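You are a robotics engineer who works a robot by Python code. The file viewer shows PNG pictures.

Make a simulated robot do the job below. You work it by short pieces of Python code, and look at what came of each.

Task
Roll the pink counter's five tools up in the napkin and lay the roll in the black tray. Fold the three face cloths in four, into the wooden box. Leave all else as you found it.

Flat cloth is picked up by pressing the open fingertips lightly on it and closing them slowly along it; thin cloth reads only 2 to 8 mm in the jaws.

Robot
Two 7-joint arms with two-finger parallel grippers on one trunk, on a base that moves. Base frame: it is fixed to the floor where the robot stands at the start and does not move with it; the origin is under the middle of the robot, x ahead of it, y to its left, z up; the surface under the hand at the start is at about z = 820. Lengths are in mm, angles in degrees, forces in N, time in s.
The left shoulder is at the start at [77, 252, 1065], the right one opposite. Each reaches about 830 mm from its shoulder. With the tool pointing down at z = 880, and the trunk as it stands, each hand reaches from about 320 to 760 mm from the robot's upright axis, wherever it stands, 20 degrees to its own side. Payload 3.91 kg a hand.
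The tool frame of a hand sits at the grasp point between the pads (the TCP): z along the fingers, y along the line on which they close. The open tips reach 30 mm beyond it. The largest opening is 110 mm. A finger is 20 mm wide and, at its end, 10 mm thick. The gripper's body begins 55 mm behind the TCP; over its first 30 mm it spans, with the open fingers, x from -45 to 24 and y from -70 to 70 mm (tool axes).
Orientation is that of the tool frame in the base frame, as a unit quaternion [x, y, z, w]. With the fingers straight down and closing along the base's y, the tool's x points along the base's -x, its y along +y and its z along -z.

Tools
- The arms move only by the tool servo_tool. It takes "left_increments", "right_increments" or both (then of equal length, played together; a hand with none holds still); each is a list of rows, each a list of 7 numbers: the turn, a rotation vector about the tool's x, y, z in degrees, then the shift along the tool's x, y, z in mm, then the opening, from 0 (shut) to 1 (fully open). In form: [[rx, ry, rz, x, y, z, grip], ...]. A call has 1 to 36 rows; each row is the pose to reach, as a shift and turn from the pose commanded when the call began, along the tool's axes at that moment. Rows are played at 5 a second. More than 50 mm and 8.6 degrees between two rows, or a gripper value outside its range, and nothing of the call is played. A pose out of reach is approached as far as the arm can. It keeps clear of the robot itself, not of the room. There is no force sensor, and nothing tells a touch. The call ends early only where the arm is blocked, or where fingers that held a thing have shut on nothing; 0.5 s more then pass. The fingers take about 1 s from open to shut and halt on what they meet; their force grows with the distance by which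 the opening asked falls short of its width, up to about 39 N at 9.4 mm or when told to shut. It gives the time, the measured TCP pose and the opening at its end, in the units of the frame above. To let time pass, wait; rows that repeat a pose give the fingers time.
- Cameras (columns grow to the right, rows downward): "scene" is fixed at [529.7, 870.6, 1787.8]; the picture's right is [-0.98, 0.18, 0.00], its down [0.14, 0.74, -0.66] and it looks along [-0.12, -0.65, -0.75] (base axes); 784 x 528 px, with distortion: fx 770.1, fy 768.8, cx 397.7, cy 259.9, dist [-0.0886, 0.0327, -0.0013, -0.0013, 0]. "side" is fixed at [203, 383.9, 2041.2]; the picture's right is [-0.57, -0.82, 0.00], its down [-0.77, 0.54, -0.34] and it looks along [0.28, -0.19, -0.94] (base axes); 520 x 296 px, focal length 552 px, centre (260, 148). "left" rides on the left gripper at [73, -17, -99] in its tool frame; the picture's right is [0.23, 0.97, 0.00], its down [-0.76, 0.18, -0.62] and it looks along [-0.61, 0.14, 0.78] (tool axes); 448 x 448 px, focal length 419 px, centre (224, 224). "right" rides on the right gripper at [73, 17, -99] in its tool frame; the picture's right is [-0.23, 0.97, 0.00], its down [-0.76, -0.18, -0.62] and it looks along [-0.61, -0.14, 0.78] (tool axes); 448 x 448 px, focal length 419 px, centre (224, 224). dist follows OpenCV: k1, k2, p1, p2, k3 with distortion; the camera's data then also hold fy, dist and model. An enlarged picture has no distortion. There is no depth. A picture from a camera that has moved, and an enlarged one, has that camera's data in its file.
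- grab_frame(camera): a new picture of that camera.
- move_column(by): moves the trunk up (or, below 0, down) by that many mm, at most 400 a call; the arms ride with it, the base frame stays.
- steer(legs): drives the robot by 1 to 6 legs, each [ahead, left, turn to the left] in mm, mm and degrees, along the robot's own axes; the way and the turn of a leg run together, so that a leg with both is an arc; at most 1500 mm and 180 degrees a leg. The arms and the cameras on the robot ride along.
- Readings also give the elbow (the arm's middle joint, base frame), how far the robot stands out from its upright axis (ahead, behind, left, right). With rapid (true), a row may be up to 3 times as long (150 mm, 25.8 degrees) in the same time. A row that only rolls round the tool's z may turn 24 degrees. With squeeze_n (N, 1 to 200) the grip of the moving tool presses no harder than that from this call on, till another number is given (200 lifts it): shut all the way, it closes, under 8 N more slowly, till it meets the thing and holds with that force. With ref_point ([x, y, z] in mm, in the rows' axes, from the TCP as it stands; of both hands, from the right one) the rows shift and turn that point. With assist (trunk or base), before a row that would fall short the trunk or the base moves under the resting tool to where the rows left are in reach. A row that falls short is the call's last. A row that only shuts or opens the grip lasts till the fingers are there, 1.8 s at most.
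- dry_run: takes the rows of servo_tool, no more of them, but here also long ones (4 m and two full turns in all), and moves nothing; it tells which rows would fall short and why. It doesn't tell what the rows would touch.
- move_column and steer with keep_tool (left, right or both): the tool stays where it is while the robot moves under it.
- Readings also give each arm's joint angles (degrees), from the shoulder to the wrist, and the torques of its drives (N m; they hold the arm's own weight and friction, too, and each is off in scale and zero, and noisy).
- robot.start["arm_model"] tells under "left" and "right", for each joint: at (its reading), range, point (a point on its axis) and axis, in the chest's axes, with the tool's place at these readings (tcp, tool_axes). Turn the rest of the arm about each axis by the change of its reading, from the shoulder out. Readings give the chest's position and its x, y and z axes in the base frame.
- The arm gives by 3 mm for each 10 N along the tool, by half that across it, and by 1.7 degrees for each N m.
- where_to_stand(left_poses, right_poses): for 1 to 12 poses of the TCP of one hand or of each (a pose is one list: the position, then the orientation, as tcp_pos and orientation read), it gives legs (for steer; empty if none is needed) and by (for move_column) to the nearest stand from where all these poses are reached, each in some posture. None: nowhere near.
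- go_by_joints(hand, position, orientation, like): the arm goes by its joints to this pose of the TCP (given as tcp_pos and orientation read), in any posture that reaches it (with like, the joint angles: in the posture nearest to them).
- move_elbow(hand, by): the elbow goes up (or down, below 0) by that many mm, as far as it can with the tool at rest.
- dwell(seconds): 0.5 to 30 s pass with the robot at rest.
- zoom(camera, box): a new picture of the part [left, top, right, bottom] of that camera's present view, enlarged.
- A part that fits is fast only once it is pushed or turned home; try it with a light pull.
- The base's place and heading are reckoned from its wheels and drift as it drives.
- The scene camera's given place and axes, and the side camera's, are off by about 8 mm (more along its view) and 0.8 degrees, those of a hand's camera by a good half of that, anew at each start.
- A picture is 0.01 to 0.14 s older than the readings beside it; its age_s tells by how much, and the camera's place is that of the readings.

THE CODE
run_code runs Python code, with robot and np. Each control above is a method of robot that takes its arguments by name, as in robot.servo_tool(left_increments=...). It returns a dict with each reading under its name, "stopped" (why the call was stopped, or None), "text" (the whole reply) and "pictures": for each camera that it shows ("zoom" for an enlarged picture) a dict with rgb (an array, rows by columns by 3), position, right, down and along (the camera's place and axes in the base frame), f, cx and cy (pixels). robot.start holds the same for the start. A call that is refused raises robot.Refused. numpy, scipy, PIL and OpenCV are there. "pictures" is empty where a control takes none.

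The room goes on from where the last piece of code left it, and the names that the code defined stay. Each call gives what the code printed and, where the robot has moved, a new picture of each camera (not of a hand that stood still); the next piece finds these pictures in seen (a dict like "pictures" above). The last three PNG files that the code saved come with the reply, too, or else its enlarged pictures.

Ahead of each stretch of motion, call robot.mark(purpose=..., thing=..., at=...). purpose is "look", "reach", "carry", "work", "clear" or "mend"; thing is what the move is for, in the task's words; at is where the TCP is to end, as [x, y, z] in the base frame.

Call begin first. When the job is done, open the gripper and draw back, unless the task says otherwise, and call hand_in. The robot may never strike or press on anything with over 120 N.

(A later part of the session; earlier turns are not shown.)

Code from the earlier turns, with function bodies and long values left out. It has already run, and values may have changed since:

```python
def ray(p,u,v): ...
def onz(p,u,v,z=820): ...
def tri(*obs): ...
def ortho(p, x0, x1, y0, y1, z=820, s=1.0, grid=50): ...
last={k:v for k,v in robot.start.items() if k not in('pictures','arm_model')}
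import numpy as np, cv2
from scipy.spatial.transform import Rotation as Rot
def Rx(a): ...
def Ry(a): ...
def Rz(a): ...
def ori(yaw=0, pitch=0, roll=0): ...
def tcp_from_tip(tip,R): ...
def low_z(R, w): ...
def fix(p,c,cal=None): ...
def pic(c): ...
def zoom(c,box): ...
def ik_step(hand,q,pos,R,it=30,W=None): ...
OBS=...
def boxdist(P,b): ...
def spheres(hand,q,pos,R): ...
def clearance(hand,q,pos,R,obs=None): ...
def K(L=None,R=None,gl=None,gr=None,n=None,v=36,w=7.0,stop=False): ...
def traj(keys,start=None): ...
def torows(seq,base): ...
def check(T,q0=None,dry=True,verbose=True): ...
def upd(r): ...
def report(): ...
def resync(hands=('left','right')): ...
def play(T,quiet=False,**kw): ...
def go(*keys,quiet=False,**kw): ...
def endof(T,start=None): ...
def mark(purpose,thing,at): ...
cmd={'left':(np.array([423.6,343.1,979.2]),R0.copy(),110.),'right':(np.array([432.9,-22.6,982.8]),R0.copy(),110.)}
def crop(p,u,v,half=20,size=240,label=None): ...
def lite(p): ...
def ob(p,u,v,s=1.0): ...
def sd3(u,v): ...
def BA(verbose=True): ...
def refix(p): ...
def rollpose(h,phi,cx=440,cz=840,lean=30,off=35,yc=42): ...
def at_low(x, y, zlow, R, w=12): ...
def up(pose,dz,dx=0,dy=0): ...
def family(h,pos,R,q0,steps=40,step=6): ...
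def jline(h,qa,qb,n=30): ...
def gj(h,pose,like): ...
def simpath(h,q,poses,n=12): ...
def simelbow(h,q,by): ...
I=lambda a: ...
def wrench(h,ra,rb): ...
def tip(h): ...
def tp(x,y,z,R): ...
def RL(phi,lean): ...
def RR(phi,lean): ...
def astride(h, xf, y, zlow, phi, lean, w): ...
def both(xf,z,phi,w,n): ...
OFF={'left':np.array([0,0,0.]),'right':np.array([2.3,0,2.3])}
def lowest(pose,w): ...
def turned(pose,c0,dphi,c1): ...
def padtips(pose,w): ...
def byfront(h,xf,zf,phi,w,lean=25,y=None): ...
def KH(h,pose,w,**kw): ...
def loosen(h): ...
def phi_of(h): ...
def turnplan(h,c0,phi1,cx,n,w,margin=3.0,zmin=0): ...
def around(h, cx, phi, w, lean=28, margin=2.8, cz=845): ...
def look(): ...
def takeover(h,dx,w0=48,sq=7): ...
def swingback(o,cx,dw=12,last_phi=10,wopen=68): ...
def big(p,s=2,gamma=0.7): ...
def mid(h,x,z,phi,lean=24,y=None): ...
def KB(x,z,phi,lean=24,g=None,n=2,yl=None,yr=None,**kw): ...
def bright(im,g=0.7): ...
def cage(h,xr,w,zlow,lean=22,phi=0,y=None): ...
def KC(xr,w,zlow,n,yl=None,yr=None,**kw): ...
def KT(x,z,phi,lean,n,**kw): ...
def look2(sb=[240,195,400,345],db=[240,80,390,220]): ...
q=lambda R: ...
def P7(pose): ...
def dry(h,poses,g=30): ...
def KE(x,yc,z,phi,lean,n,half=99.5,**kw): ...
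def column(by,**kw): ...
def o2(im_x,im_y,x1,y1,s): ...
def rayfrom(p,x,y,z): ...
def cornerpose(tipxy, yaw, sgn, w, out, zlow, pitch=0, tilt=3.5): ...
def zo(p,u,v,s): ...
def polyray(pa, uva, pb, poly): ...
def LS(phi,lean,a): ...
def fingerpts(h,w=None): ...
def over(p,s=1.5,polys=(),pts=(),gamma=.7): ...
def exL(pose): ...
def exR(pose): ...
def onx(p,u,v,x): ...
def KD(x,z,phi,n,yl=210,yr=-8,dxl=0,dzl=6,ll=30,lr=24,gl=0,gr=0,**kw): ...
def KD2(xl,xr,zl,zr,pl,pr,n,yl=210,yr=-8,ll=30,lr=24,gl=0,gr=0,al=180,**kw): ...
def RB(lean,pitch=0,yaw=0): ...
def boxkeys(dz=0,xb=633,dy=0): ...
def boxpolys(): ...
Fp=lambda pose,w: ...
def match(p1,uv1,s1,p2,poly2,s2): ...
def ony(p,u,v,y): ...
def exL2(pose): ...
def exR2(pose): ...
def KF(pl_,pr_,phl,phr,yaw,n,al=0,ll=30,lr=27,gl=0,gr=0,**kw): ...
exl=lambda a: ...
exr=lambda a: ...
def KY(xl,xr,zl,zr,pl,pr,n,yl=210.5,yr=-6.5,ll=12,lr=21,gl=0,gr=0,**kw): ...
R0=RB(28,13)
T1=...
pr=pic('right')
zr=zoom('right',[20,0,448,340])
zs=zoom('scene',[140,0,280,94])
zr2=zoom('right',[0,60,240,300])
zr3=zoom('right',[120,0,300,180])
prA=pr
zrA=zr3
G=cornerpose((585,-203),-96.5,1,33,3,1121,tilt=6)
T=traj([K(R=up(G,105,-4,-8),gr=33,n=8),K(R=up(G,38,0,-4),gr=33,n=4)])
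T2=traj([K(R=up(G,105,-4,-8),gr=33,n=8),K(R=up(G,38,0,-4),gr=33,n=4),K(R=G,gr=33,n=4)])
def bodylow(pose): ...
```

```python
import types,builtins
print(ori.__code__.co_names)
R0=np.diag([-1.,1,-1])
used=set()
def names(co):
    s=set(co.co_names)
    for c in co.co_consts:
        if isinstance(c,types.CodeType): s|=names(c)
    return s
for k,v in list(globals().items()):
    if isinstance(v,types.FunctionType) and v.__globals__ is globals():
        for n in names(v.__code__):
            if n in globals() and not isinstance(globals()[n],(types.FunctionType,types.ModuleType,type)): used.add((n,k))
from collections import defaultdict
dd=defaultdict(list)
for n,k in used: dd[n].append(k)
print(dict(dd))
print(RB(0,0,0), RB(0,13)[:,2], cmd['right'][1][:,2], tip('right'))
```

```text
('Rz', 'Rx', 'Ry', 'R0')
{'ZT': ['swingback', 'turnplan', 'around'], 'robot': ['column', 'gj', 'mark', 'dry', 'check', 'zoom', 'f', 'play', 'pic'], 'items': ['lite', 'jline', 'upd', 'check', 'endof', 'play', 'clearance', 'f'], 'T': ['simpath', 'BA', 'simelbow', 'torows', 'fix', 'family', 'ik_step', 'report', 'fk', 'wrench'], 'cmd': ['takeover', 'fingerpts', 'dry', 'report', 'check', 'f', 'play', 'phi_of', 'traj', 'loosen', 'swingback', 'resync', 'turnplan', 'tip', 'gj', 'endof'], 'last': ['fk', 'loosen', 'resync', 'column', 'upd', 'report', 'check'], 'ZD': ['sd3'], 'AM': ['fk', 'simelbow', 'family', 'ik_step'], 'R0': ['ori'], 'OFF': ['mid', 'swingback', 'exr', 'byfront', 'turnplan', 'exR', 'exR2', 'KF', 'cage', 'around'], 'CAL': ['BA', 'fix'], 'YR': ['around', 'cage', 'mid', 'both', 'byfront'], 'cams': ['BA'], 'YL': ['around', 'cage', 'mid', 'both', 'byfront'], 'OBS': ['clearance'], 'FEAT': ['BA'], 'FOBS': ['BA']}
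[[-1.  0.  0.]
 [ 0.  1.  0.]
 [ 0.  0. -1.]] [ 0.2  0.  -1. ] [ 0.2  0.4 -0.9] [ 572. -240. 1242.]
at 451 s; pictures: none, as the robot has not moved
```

```python
assert np.allclose(ori(0,0),np.diag([-1.,1,-1]))
G=cornerpose((585,-203),-96.5,1,33,3,1121,tilt=6)
print(G[0],G[1][:,2],G[1][:,1])
T=traj([K(R=up(G,105,-4,-10),gr=33,n=10),K(R=up(G,38,0,-4),gr=33,n=4)])
check(T)
T2=traj([K(R=up(G,105,-4,-10),gr=33,n=10),K(R=up(G,38,0,-4),gr=33,n=4),K(R=G,gr=33,n=4)])
check(T2,dry=False)
print(bodylow(G)); print(OBS)
```

```text
[ 595.3 -204.2 1153.4] [ 0.1 -0.  -1. ] [ 1.  -0.1  0.1]
right 20 rows; ikerr 0.2 q [125, 26, -103, 65, -75, 91, -46] elbow [318, -371, 1344] {'box': (47, 'body', 19)}
dry: every row is in reach
right 24 rows; ikerr 0.2 q [122, 27, -105, 69, -77, 87, -44] elbow [321, -376, 1328] {'box': (9, 'body', 23)}
8.86888529297812
{'shelf': ([525, -520, 1085], [740, 181, 1107]), 'wall': ([734, -2000, 0], [900, 2000, 2500]), 'counter': ([338, -322, 795], [738, 422, 820]), 'tray': ([552, -141, 1105], [664, 168, 1148]), 'box': ([541, -340, 1105], [721, -161, 1195])}
at 451 s; pictures: scene, side
```

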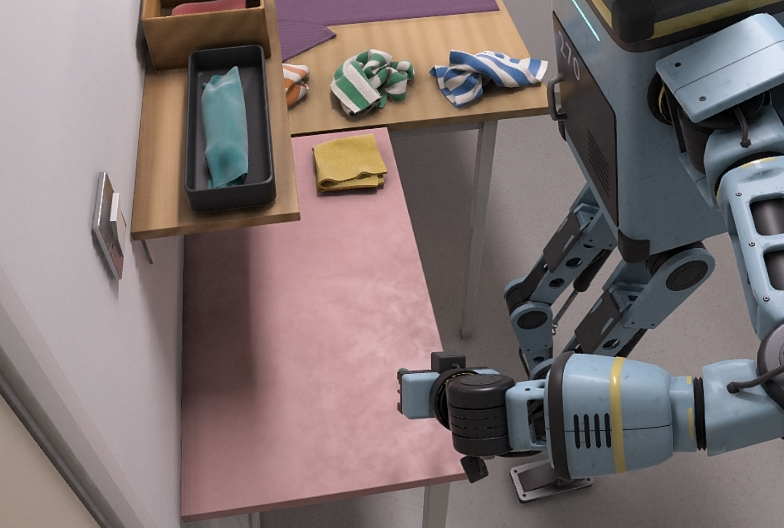

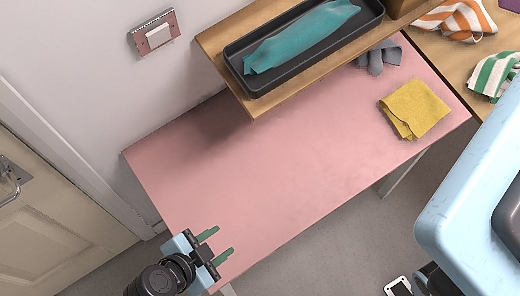

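```python
Rp=Rx(13)@G[1]
T=traj([K(R=tp(592,-222,1222,Rp),gr=33,n=10),K(R=tp(596,-215,1168,Rp),gr=33,n=4)])
check(T,dry=False)
mark('mend','red face cloth',tuple(tp(596,-215,1168,Rp)[0]))
play(T)
prB=pic('right'); zrB=zoom('right',[60,0,300,240])
over(prB,2,boxpolys()).save('a1.png'); big(zrB,2,.6).save('a2.png')
ortho(prB,530,740,-350,-150,1124,4,grid=25).save('a3.png')
```

```text
right 20 rows; ikerr 0.2 q [124, 33, -100, 67, -68, 86, -49] elbow [305, -406, 1333] {'box': (43, 'body', 19)}
left tcp [394.8 360.6 971.1] err [-1.5 -0.6  0.2] rot [ 0.2 -0.2  0.3] w 40.5 q [78, 83, -85, 104, 130, -54, -95] elb [92, 578, 1206]
right tcp [ 593.4 -221.3 1195.8] err [ 0.5  0.1 -1.4] rot [-0.3  0.  -0. ] w 33.7 q [124, 32, -100, 67, -68, 86, -49] elb [305, -406, 1332]
t 455.5 chest [5.7, 0.1, 1239.7] stopped None
at 455 s; pictures: scene, right, side, a1.png, a2.png, a3.png
```

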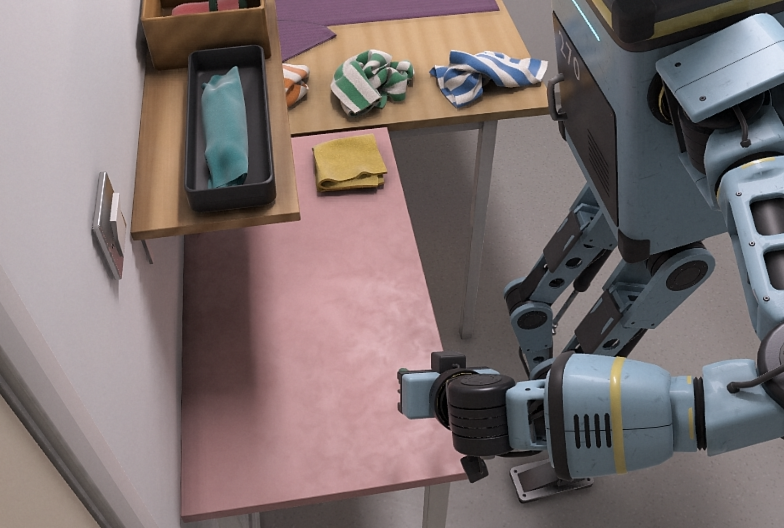

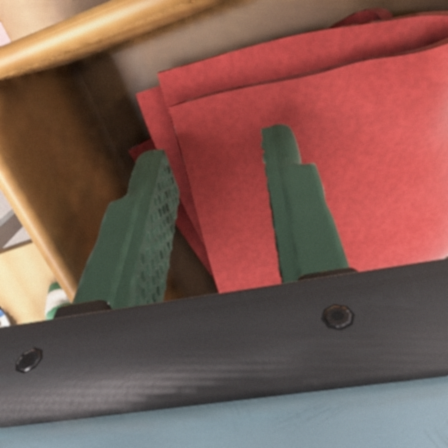

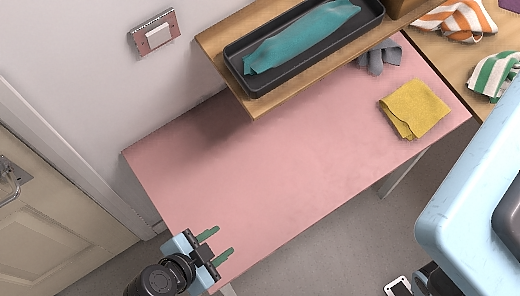

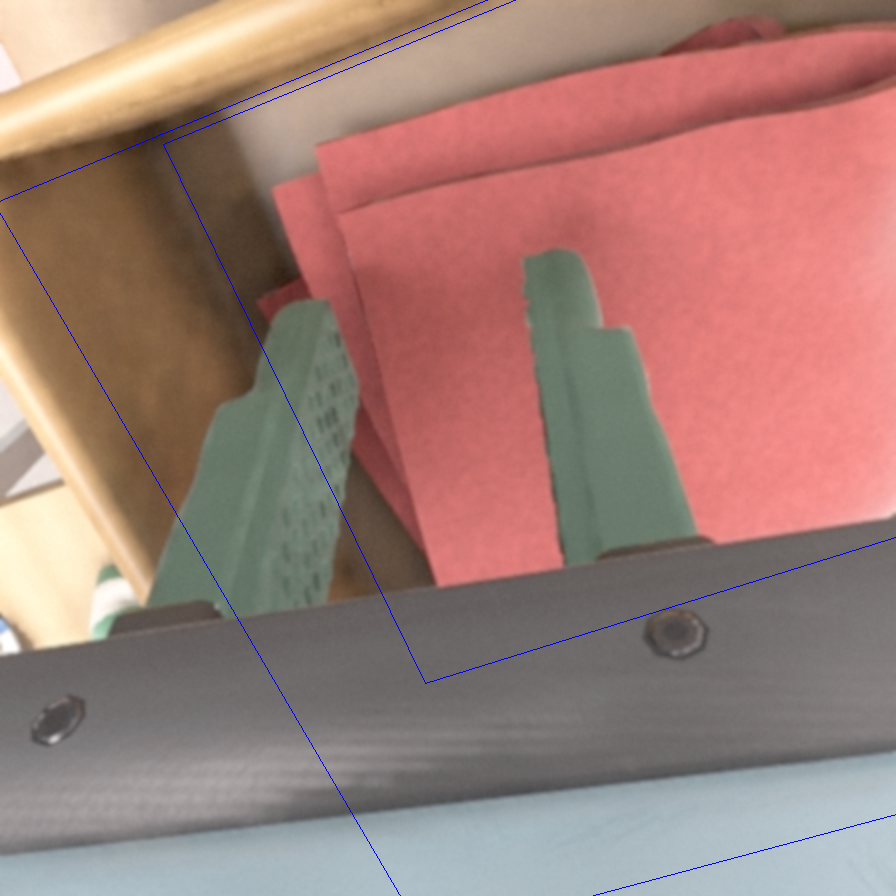

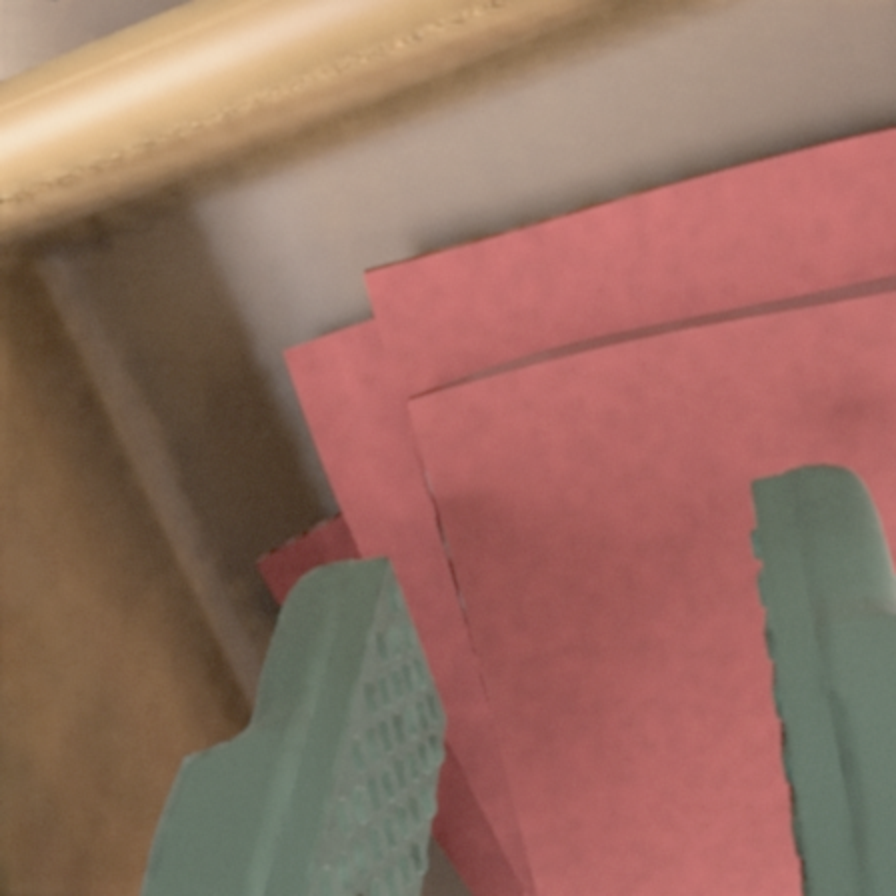

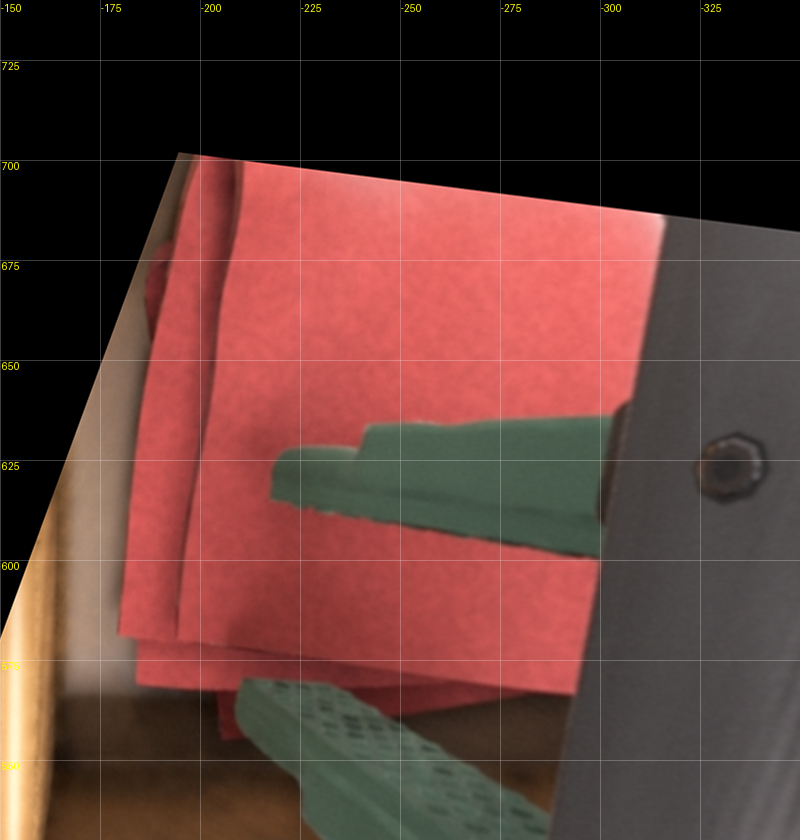

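```python
print(prA['position'],prB['position'])
for n,a,b in [('L2 top',(521,170),(367,273)),('L1 top',(455,251),(409,401))]:
    print(n,tri(zo(zrA,*a,2),zo(zrB,*b,2)))
print('L3 edge',match(zrA,(437,130),2,zrB,[(285,351),(373,321)],2), match(zrA,(449,176),2,zrB,[(285,351),(373,321)],2))
for zz in (1116,1120,1125,1130):
    print(zz,onz(*zo(zrB,285,351,2),zz),onz(*zo(zrB,257,562,2),zz))
# layer 1 robot-side edge
for uv in [(300,313),(150,380),(5,447)]:
    print(match(zrA,uv,2,zrB,[(409,401),(465,620),(535,890)],2))
for uv in [(300,268),(150,345),(5,420)]:
    print('L2',match(zrA,uv,2,zrB,[(367,273),(409,401),(470,650),(527,890)],2))
# box features as a check
print(ray(prB,224,224))
```

```text
[ 474.7 -264.7 1355.4] [ 609.4 -171.2 1312.9]
L2 top (array([ 584.2, -179.9, 1137.1]), [0.9, 0.9])
L1 top (array([ 584.2, -192.9, 1143.9]), [1.0, 1.0])
L3 edge (array([ 580.4, -184.5, 1126.7]), 0.0) (array([ 582.4, -185.6, 1131.7]), 3.2)
1116 [ 567.7 -184.8 1116. ] [ 553.3 -207.1 1116. ]
1120 [ 568.6 -184.5 1120. ] [ 554.4 -206.4 1120. ]
1125 [ 569.7 -184.2 1125. ] [ 555.8 -205.5 1125. ]
1130 [ 570.7 -183.8 1130. ] [ 557.3 -204.6 1130. ]
(array([ 580.7, -212.6, 1144.4]), 0.2)
(array([ 577.8, -230.6, 1144.4]), 0.2)
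(array([ 575.5, -247.1, 1143.4]), 0.4)
L2 (array([ 580.2, -208.4, 1136.7]), 0.4)
L2 (array([ 577.1, -228. , 1139.3]), 0.2)
L2 (array([ 574.4, -245.6, 1141.2]), 0.2)
(array([ 609.4, -171.2, 1312.9]), array([-0.1, -0.4, -0.9]))
at 455 s; pictures: none, as the robot has not moved
```

```python
def measpose(h):
    return np.array(last[h+'_tcp_pos'],float), Rot.from_quat(last[h+'_orientation']).as_matrix()
W=40
G=cornerpose((580.5,-208),-98,1,W,4,1129.5,tilt=5)
print(G[0],[np.mean(f,0) for f in Fp(G,W)],bodylow(G))
over(prB,2,list(Fp(measpose('right'),33.7))+list(Fp(G,W))).save('a1.png')
d=G[1][:,1].copy(); d[2]=0; d/=np.linalg.norm(d)
def sweep(G,W,w,d,fixed=+1):
    # inner (+y) pad stays put, outer tip keeps its height
    p=G[0]+d*(W-w)/2
    return (p+[0,0,-(W-w)/2*np.sin(np.radians(5))],G[1])
for w in (40,20,6): print(w,[np.round(np.mean(f[:2],0),1) for f in Fp(sweep(G,W,w,d),w)])
```

```text
[ 593.8 -209.9 1161.8] [array([ 572.7, -206.9, 1129.8]), array([ 620. , -213.6, 1134. ])] 17.823344283611732
40 [array([ 576.6, -207.5, 1130.2]), array([ 616.1, -213. , 1133.7])]
20 [array([ 596.4, -210.2, 1130.2]), array([ 616.1, -213. , 1131.9])]
6 [array([ 610.2, -212.2, 1130.2]), array([ 616.1, -213. , 1130.7])]
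at 455 s; pictures: a1.png
```

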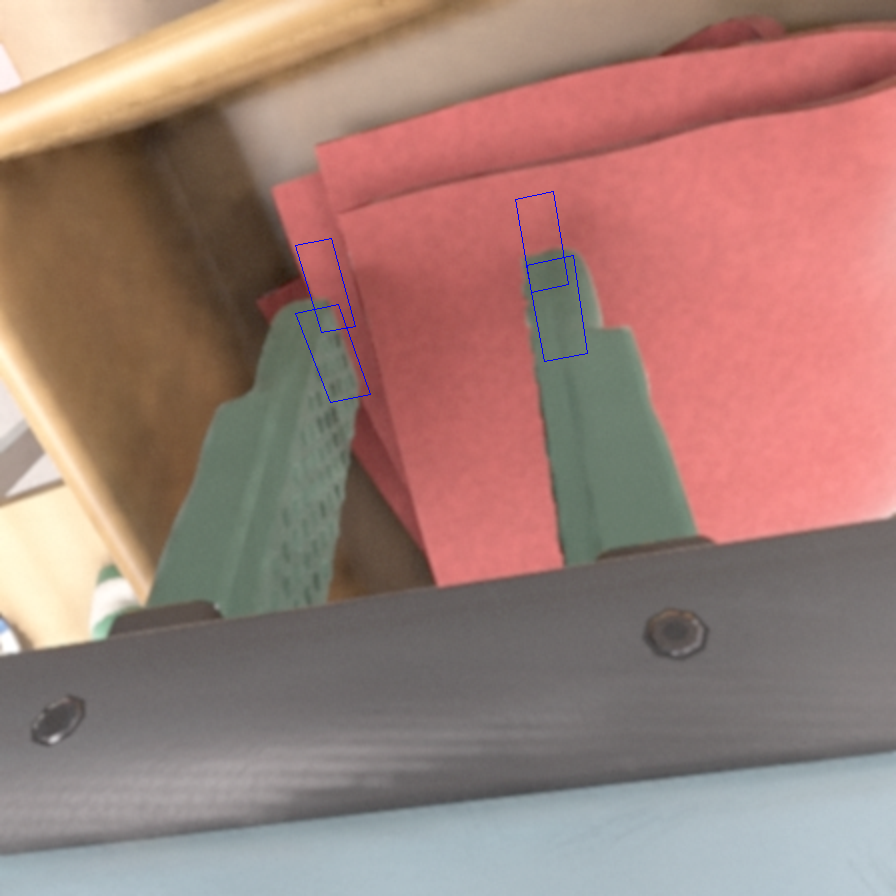

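```python
T=traj([K(R=up(G,16,-1,0),gr=W,n=3),K(R=G,gr=W,n=3)])
check(T,dry=False)
play(T)
prC=pic('right'); zrC=zoom('right',[70,60,330,320])
big(zrC,2,.6).save('a2.png')
```

```text
right 6 rows; ikerr 0.0 q [124, 27, -106, 67, -75, 88, -44] elbow [319, -376, 1335] {'box': (19, 'body', 5)}
left tcp [394.3 360.7 970.8] err [-2.  -0.5 -0.1] rot [ 0.2 -0.2  0.3] w 40.5 q [78, 83, -84, 104, 130, -54, -95] elb [92, 578, 1206]
right tcp [ 594.1 -209.7 1161.9] err [0.3 0.2 0.1] rot [-0.2 -0.2  0.1] w 39.8 q [125, 26, -107, 67, -74, 87, -44] elb [319, -375, 1337]
t 457.7 chest [5.6, 0.3, 1238.9] stopped None
at 458 s; pictures: scene, right, side, a2.png
```

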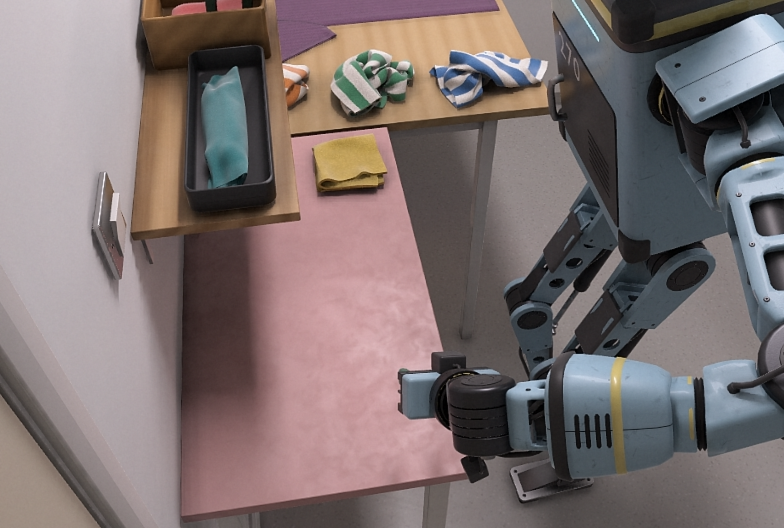

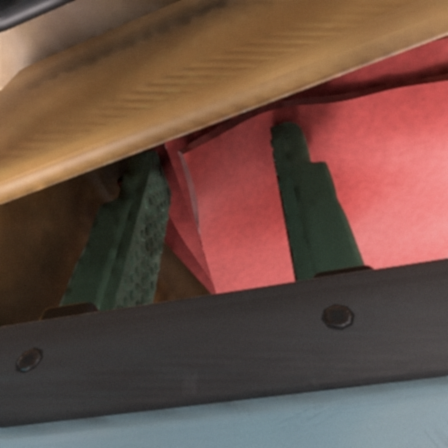

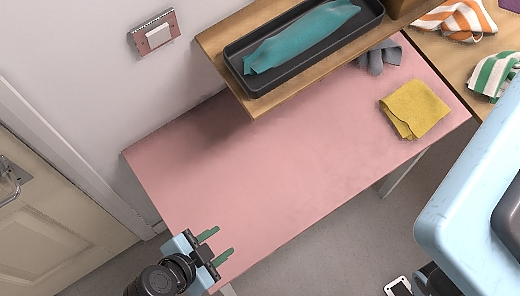

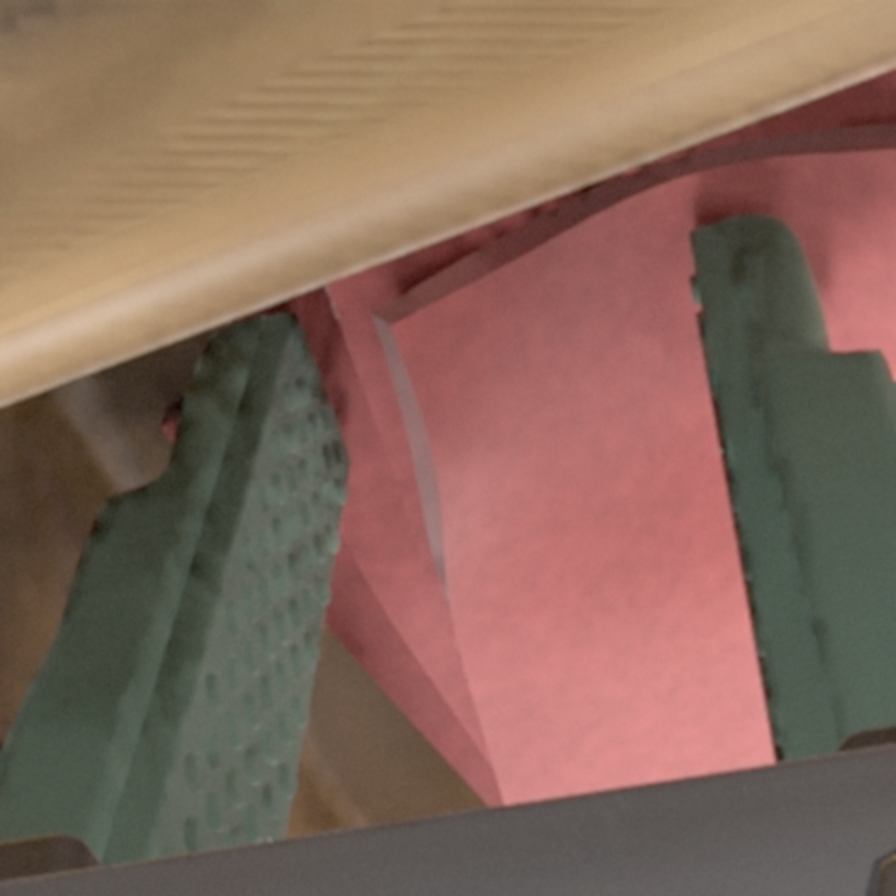

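```python
rows=[]
ws=[36,31,26,21,16,11,5,0,0,0]
Tm={'right':[ (G[0]+d*(W-max(w,6))/2,G[1],float(w)) for w in ws]}
print(T['right'][-1])
play(Tm,squeeze_n=22)
prC=pic('right'); zrC=zoom('right',[70,60,330,320])
big(zrC,2,.6).save('a2.png')
```

```text
(array([ 593.8, -209.9, 1161.8]), array([[ 0.1,  1. ,  0.1],
       [ 1. , -0.1, -0. ],
       [-0. ,  0.1, -1. ]]), 40.0)
left tcp [394.2 360.7 971.1] err [-2.1 -0.5  0.2] rot [ 0.2 -0.2  0.3] w 40.5 q [78, 83, -84, 104, 130, -54, -95] elb [92, 578, 1206]
right tcp [ 610.2 -211.7 1162.7] err [-0.4  0.5  0.9] rot [ 0.  -0.2  0.1] w 5.4 q [123, 24, -107, 61, -74, 88, -47] elb [326, -361, 1333]
t 460.1 chest [5.6, 0.2, 1238.9] stopped None
at 460 s; pictures: scene, right, side, a2.png
```

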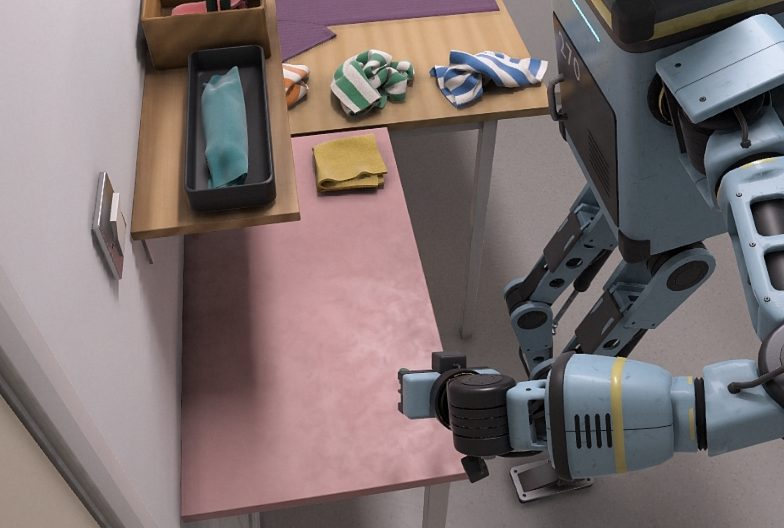

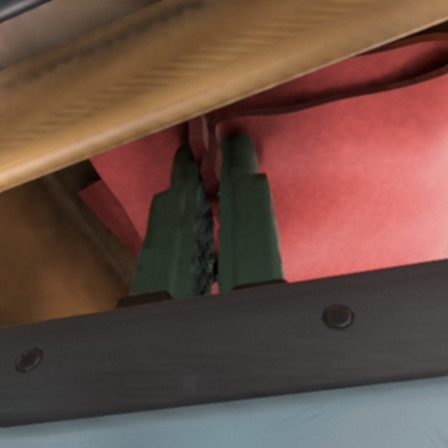

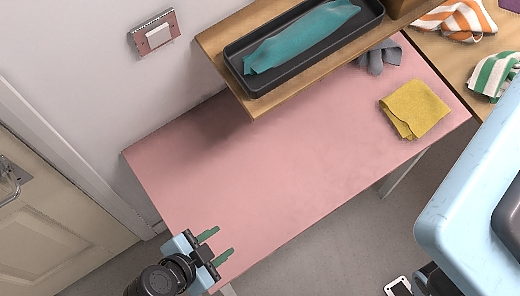

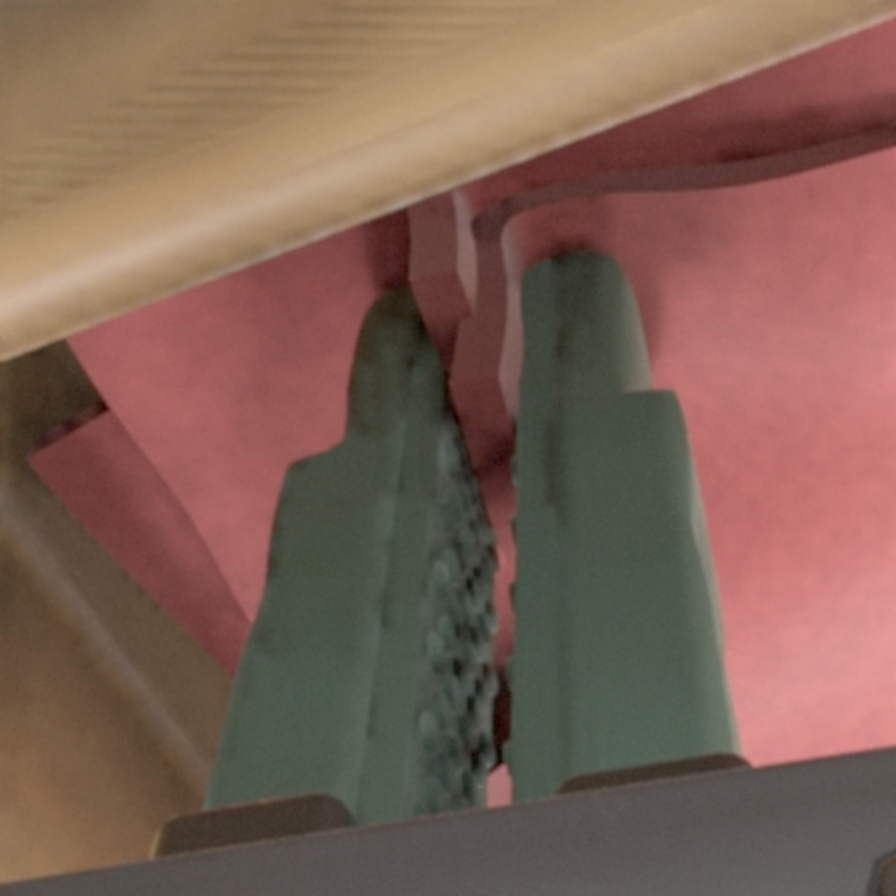

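```python
p0,Rg=cmd['right'][0].copy(),cmd['right'][1].copy()
t0=tip('right')
Rn=Rz(6)@Rg
T=traj([K(R=tp(*(t0+[-3,-2,24]),Rz(2)@Rg),gr=0,n=4),K(R=tp(*(t0+[-17,-5,24]),Rn),gr=0,n=4),K(R=tp(*(t0+[-19,-5,5]),Rn),gr=0,n=4)])
check(T,dry=False)
mark('mend','red face cloth',tuple(tp(*(t0+[-19,-5,5]),Rn)[0]))
play(T)
prC=pic('right'); big(prC,2,.6).save('a2.png')
ortho(prC,530,740,-350,-150,1128,4,grid=25).save('a3.png')
```

```text
right 12 rows; ikerr 0.1 q [125, 28, -106, 68, -74, 88, -50] elbow [315, -382, 1337] {'wall': (56, 'body', 0), 'box': (21, 'body', 0)}
left tcp [394.7 360.6 971.1] err [-1.6 -0.6  0.2] rot [ 0.2 -0.2  0.3] w 40.5 q [78, 83, -84, 104, 130, -54, -95] elb [91, 578, 1206]
right tcp [ 591.6 -217.4 1165.7] err [ 0.   0.1 -1.1] rot [ 0.  -0.3 -0.3] w 5.1 q [124, 28, -106, 69, -74, 88, -50] elb [315, -384, 1336]
t 463.0 chest [6.1, 0.1, 1239.0] stopped None
at 463 s; pictures: scene, right, side, a2.png, a3.png
```

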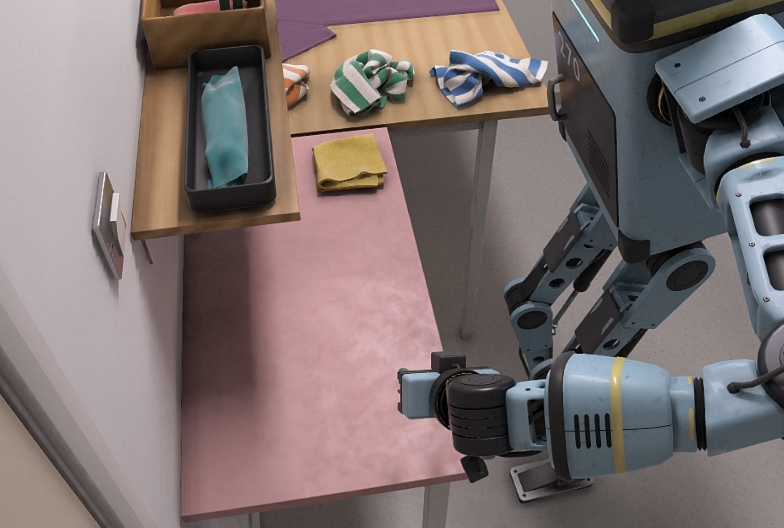

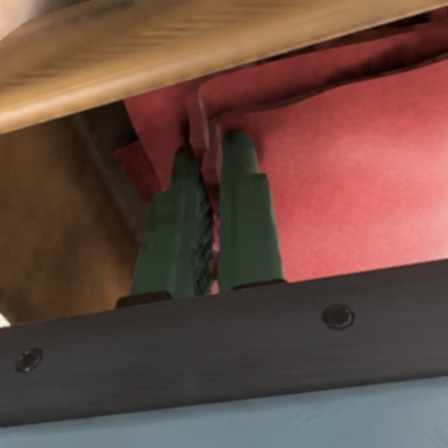

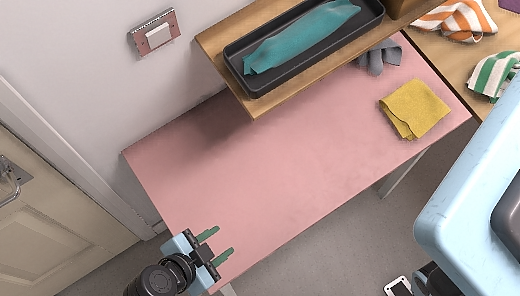

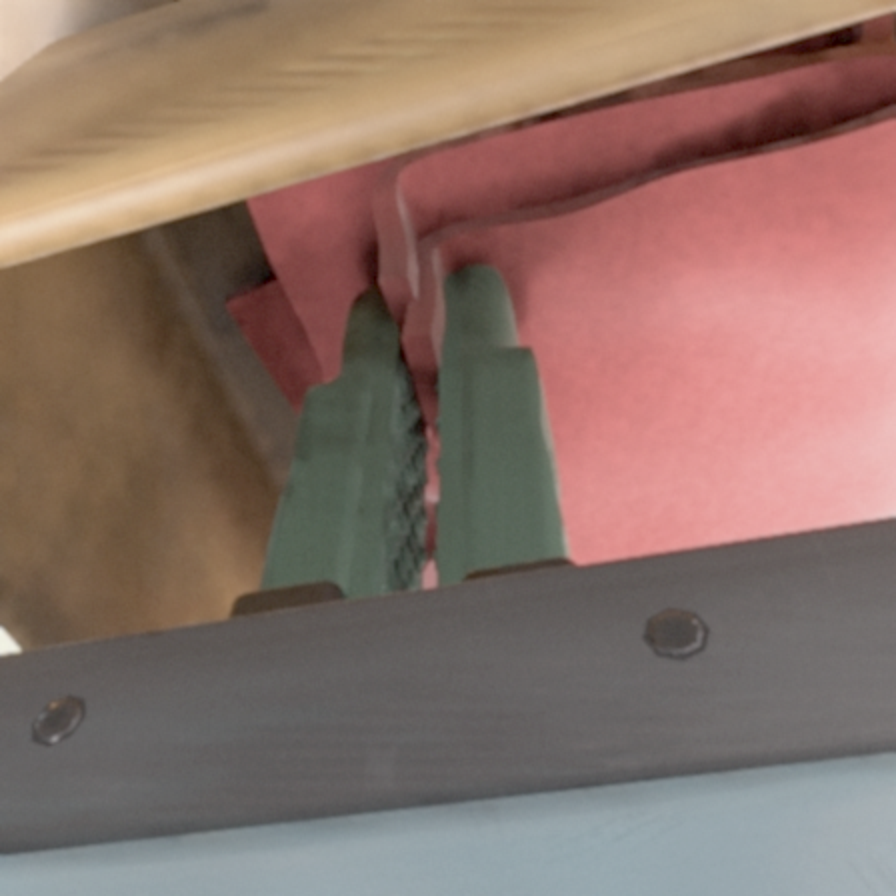

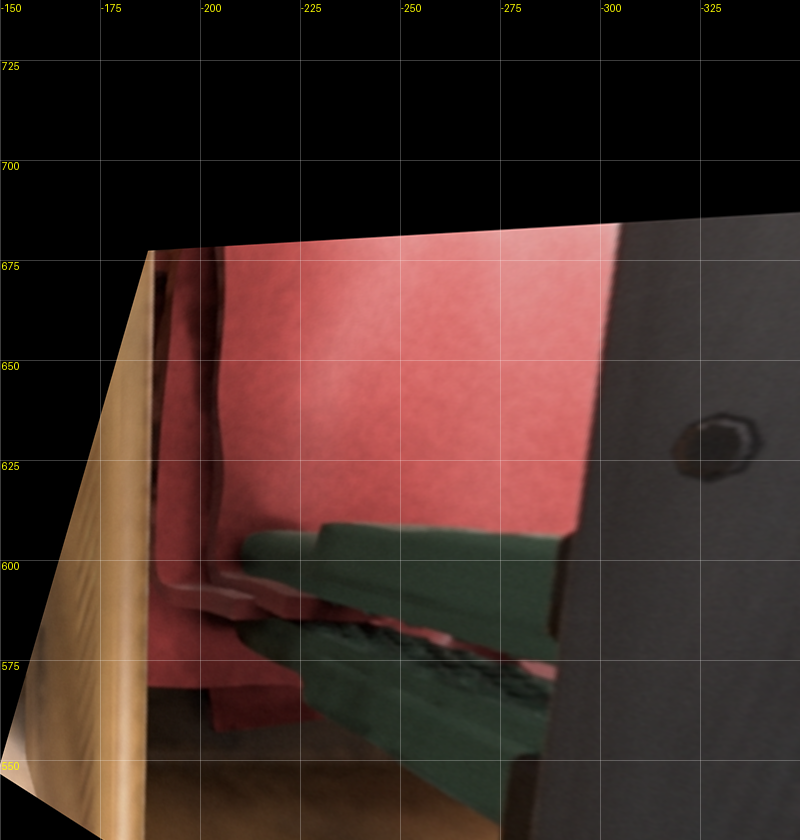

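```python
loosen('right')
p1,R1=cmd['right'][0].copy(),cmd['right'][1].copy()
d1=R1[:,1].copy(); d1[2]=0; d1/=np.linalg.norm(d1)
T=traj([K(R=(p1-d1*10+[0,0,1],R1),gr=25,n=5),K(R=(p1-d1*10+[0,0,22],R1),gr=30,n=3),K(R=tp(594,-215,1180,Rx(13)@R1),gr=33,n=3)])
check(T,dry=False)
mark('clear','red face cloth',tuple(tp(594,-215,1180,Rx(13)@R1)[0]))
play(T)
prC=pic('right'); big(prC,2,.6).save('a2.png')
ortho(prC,530,740,-350,-150,1132,4,grid=25).save('a3.png')
```

```text
right 11 rows; ikerr 0.1 q [125, 32, -100, 65, -67, 88, -54] elbow [305, -403, 1337] {'box': (24, 'body', 2)}
left tcp [394.8 360.7 970.9] err [-1.5 -0.5  0. ] rot [ 0.2 -0.2  0.3] w 40.5 q [78, 83, -85, 104, 130, -54, -95] elb [92, 578, 1206]
right tcp [ 591.8 -221.6 1207.9] err [ 0.4  0.  -1.2] rot [-0.1  0.   0.1] w 31.3 q [125, 32, -100, 65, -66, 88, -54] elb [305, -403, 1338]
t 465.6 chest [6.1, 0.2, 1239.2] stopped None
at 466 s; pictures: scene, right, side, a2.png, a3.png
```

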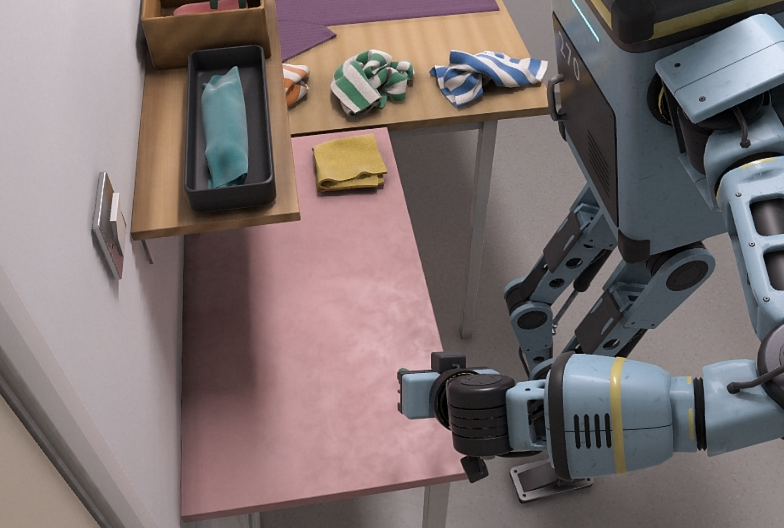

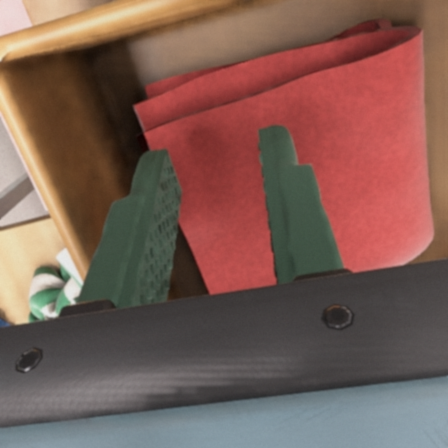

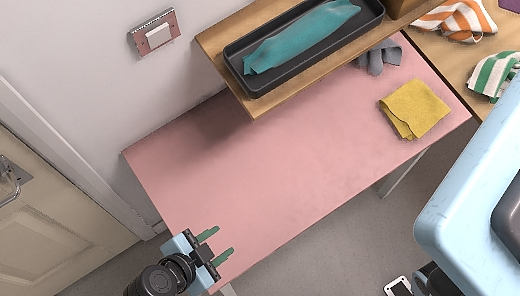

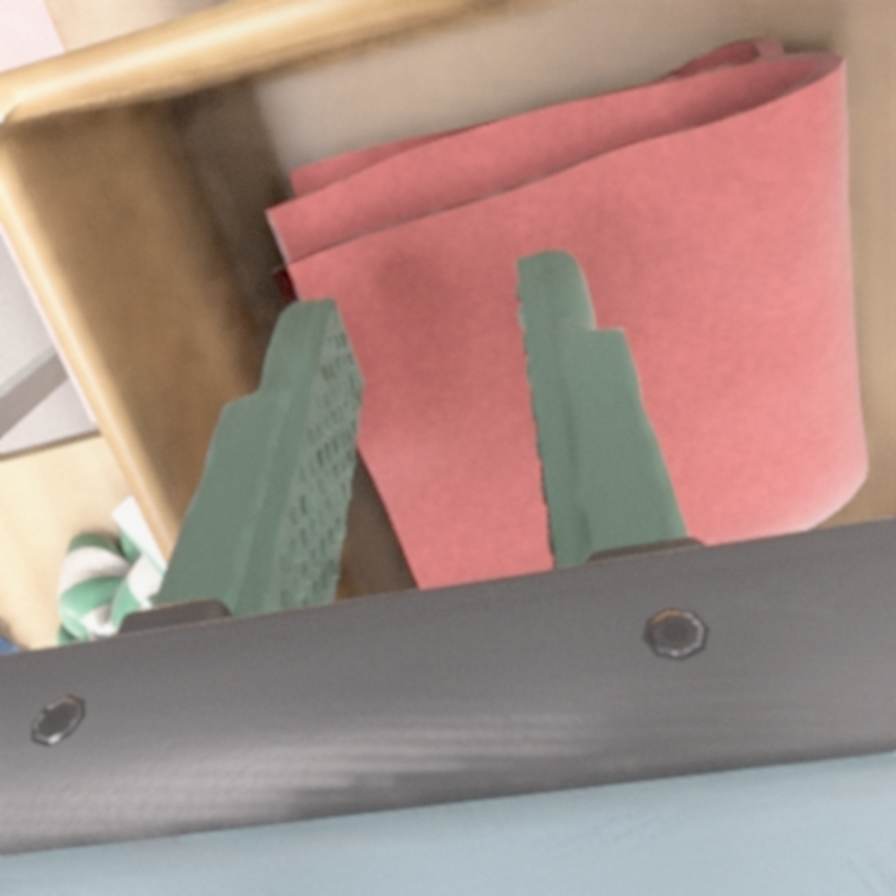

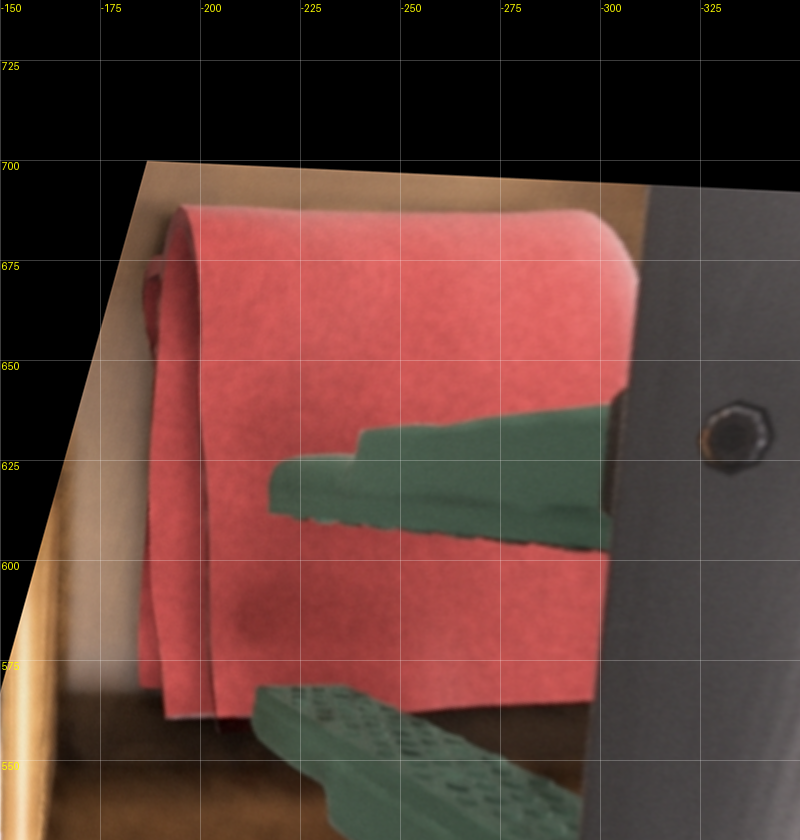

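```python
zs=zoom('scene',[300,125,400,205]); zd=zoom('side',[372,70,462,150])
big(zs,1.5).save('a1.png'); big(zd,2.4).save('a2.png')
```

```text
at 466 s; pictures: a1.png, a2.png
```

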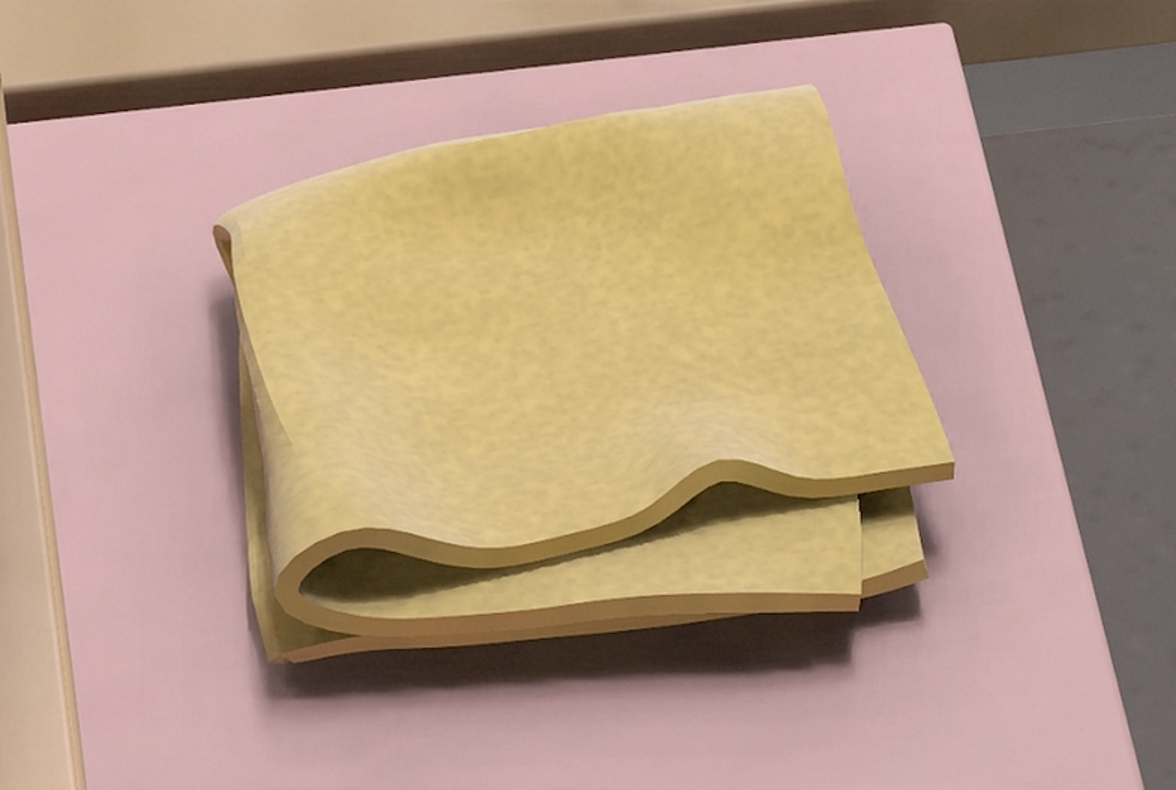

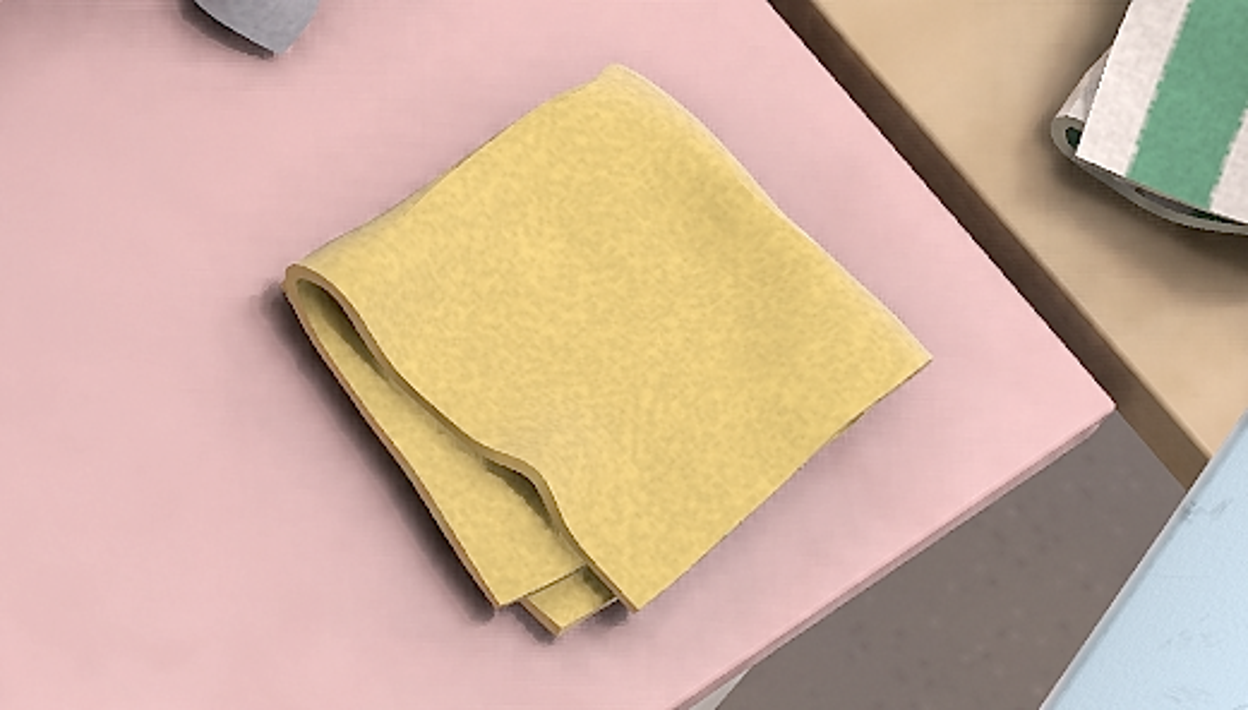

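```python
for n,a,b in [('L1',(953,463),(638,608)),('L2',(861,594),(502,604)),('L3',(925,562),(562,630)),('fold robot end',(812,87),(930,357)),('fold wall end',(222,222),(613,67)),('first fold end',(280,590),(287,275)),('counter corner',(948,25),(1114,405))]:
    print(n,tri(zo(zs,*a,1.5),zo(zd,*b,2.4)))
for zz in (830,840,850):
    print(zz,[np.round(onz(*zo(zd,u,v,2.4),zz)[:2]) for u,v in [(700,125),(780,210),(860,285)]],[np.round(onz(*zo(zs,u,v,1.5),zz)[:2]) for u,v in [(400,152),(560,122),(700,100)]])
```

```text
L1 (array([ 361.5, -167.7,  839.9]), [1.1, 1.1])
L2 (array([ 383.1, -141. ,  834.7]), [1.0, 1.0])
L3 (array([ 369.3, -151.3,  831. ]), [1.3, 1.3])
fold robot end (array([ 372.1, -275.3,  844.1]), [0.7, 0.7])
fold wall end (array([ 488.3, -265. ,  834.8]), [1.1, 1.1])
first fold end (array([ 487.7, -148.6,  844.6]), [1.7, 1.7])
counter corner (array([ 337.5, -322.3,  817.4]), [1.2, 1.2])
830 [array([ 461., -275.]), array([ 429., -277.]), array([ 400., -281.])] [array([ 453., -287.]), array([ 421., -291.]), array([ 393., -293.])]
840 [array([ 459., -270.]), array([ 428., -272.]), array([ 399., -275.])] [array([ 454., -275.]), array([ 422., -278.]), array([ 394., -281.])]
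850 [array([ 457., -265.]), array([ 426., -266.]), array([ 397., -270.])] [array([ 454., -263.]), array([ 423., -266.]), array([ 396., -268.])]
at 466 s; pictures: none, as the robot has not moved
```

```python
W=42
GY=cornerpose((423+2.3,-274),4,1,W,5,823.3,tilt=17)
print(GY[0],GY[1][:,2],[np.round(np.mean(f[:2],0),1) for f in Fp(GY,W)])
R1=cmd['right'][1]
T=traj([K(R=tp(585,-220,1226,R1),gr=33,n=3),
        K(R=tp(480,-245,1228,RB(10,8,-55)),gr=36,n=6),
        K(R=tp(430,-262,1070,RB(12,4,-15)),gr=W,n=6),
        K(R=up(GY,70,0,-6),gr=W,n=5),K(R=up(GY,34,0,-3),gr=W,n=3)])
check(T)
```

```text
[ 424.8 -266.8  860.5] [-0.   0.3 -1. ] [array([ 425.6, -278.1,  825.6]), array([ 422.8, -238. ,  837.9])]
right 24 rows; ikerr 0.2 q [96, 58, -108, 105, -86, 56, -142] elbow [222, -519, 1199] {'shelf': (46, 'wrist', 21)}
dry: every row is in reach
at 466 s; pictures: scene, side
```

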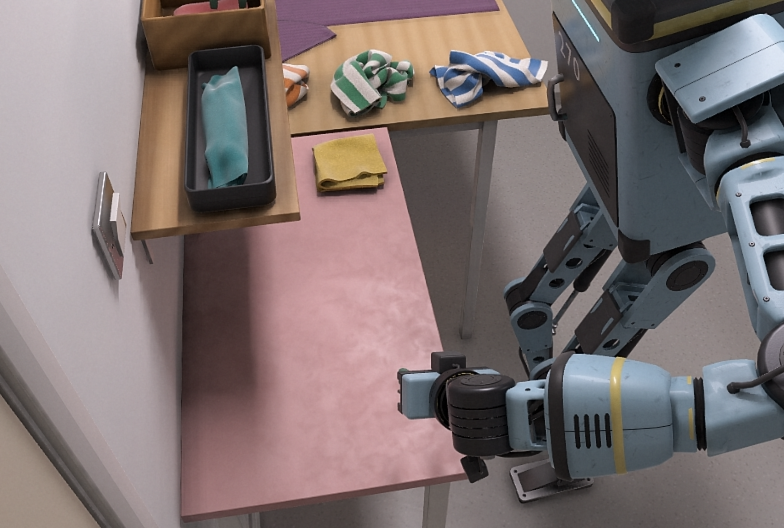

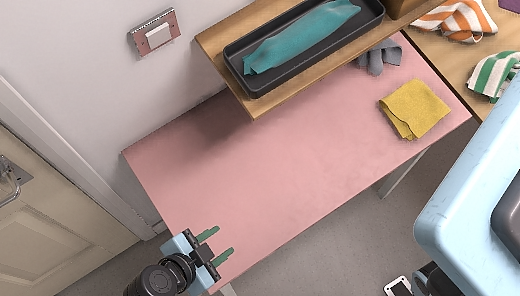

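```python
mark('reach','yellow face cloth',tuple(GY[0]))
play(T)
prC=pic('right'); over(prC,2,list(Fp(GY,W)),gamma=.8).save('a2.png')
zd=zoom('side',[372,60,472,150]); over(zd,2.2,[[p-OFF['right'] for p in f] for f in Fp(GY,W)]).save('a1.png')
```

```text
left tcp [394.8 360.6 971. ] err [-1.5 -0.6  0.1] rot [ 0.2 -0.2  0.3] w 40.5 q [78, 83, -85, 104, 130, -54, -95] elb [92, 578, 1206]
right tcp [ 425.8 -270.2  893.2] err [ 1.  -0.4 -1.3] rot [-0.1 -0.1 -0.1] w 40.5 q [95, 58, -108, 104, -87, 56, -142] elb [222, -519, 1198]
t 470.9 chest [5.7, 0.1, 1239.8] stopped None
at 471 s; pictures: scene, right, side, a2.png, a1.png
```

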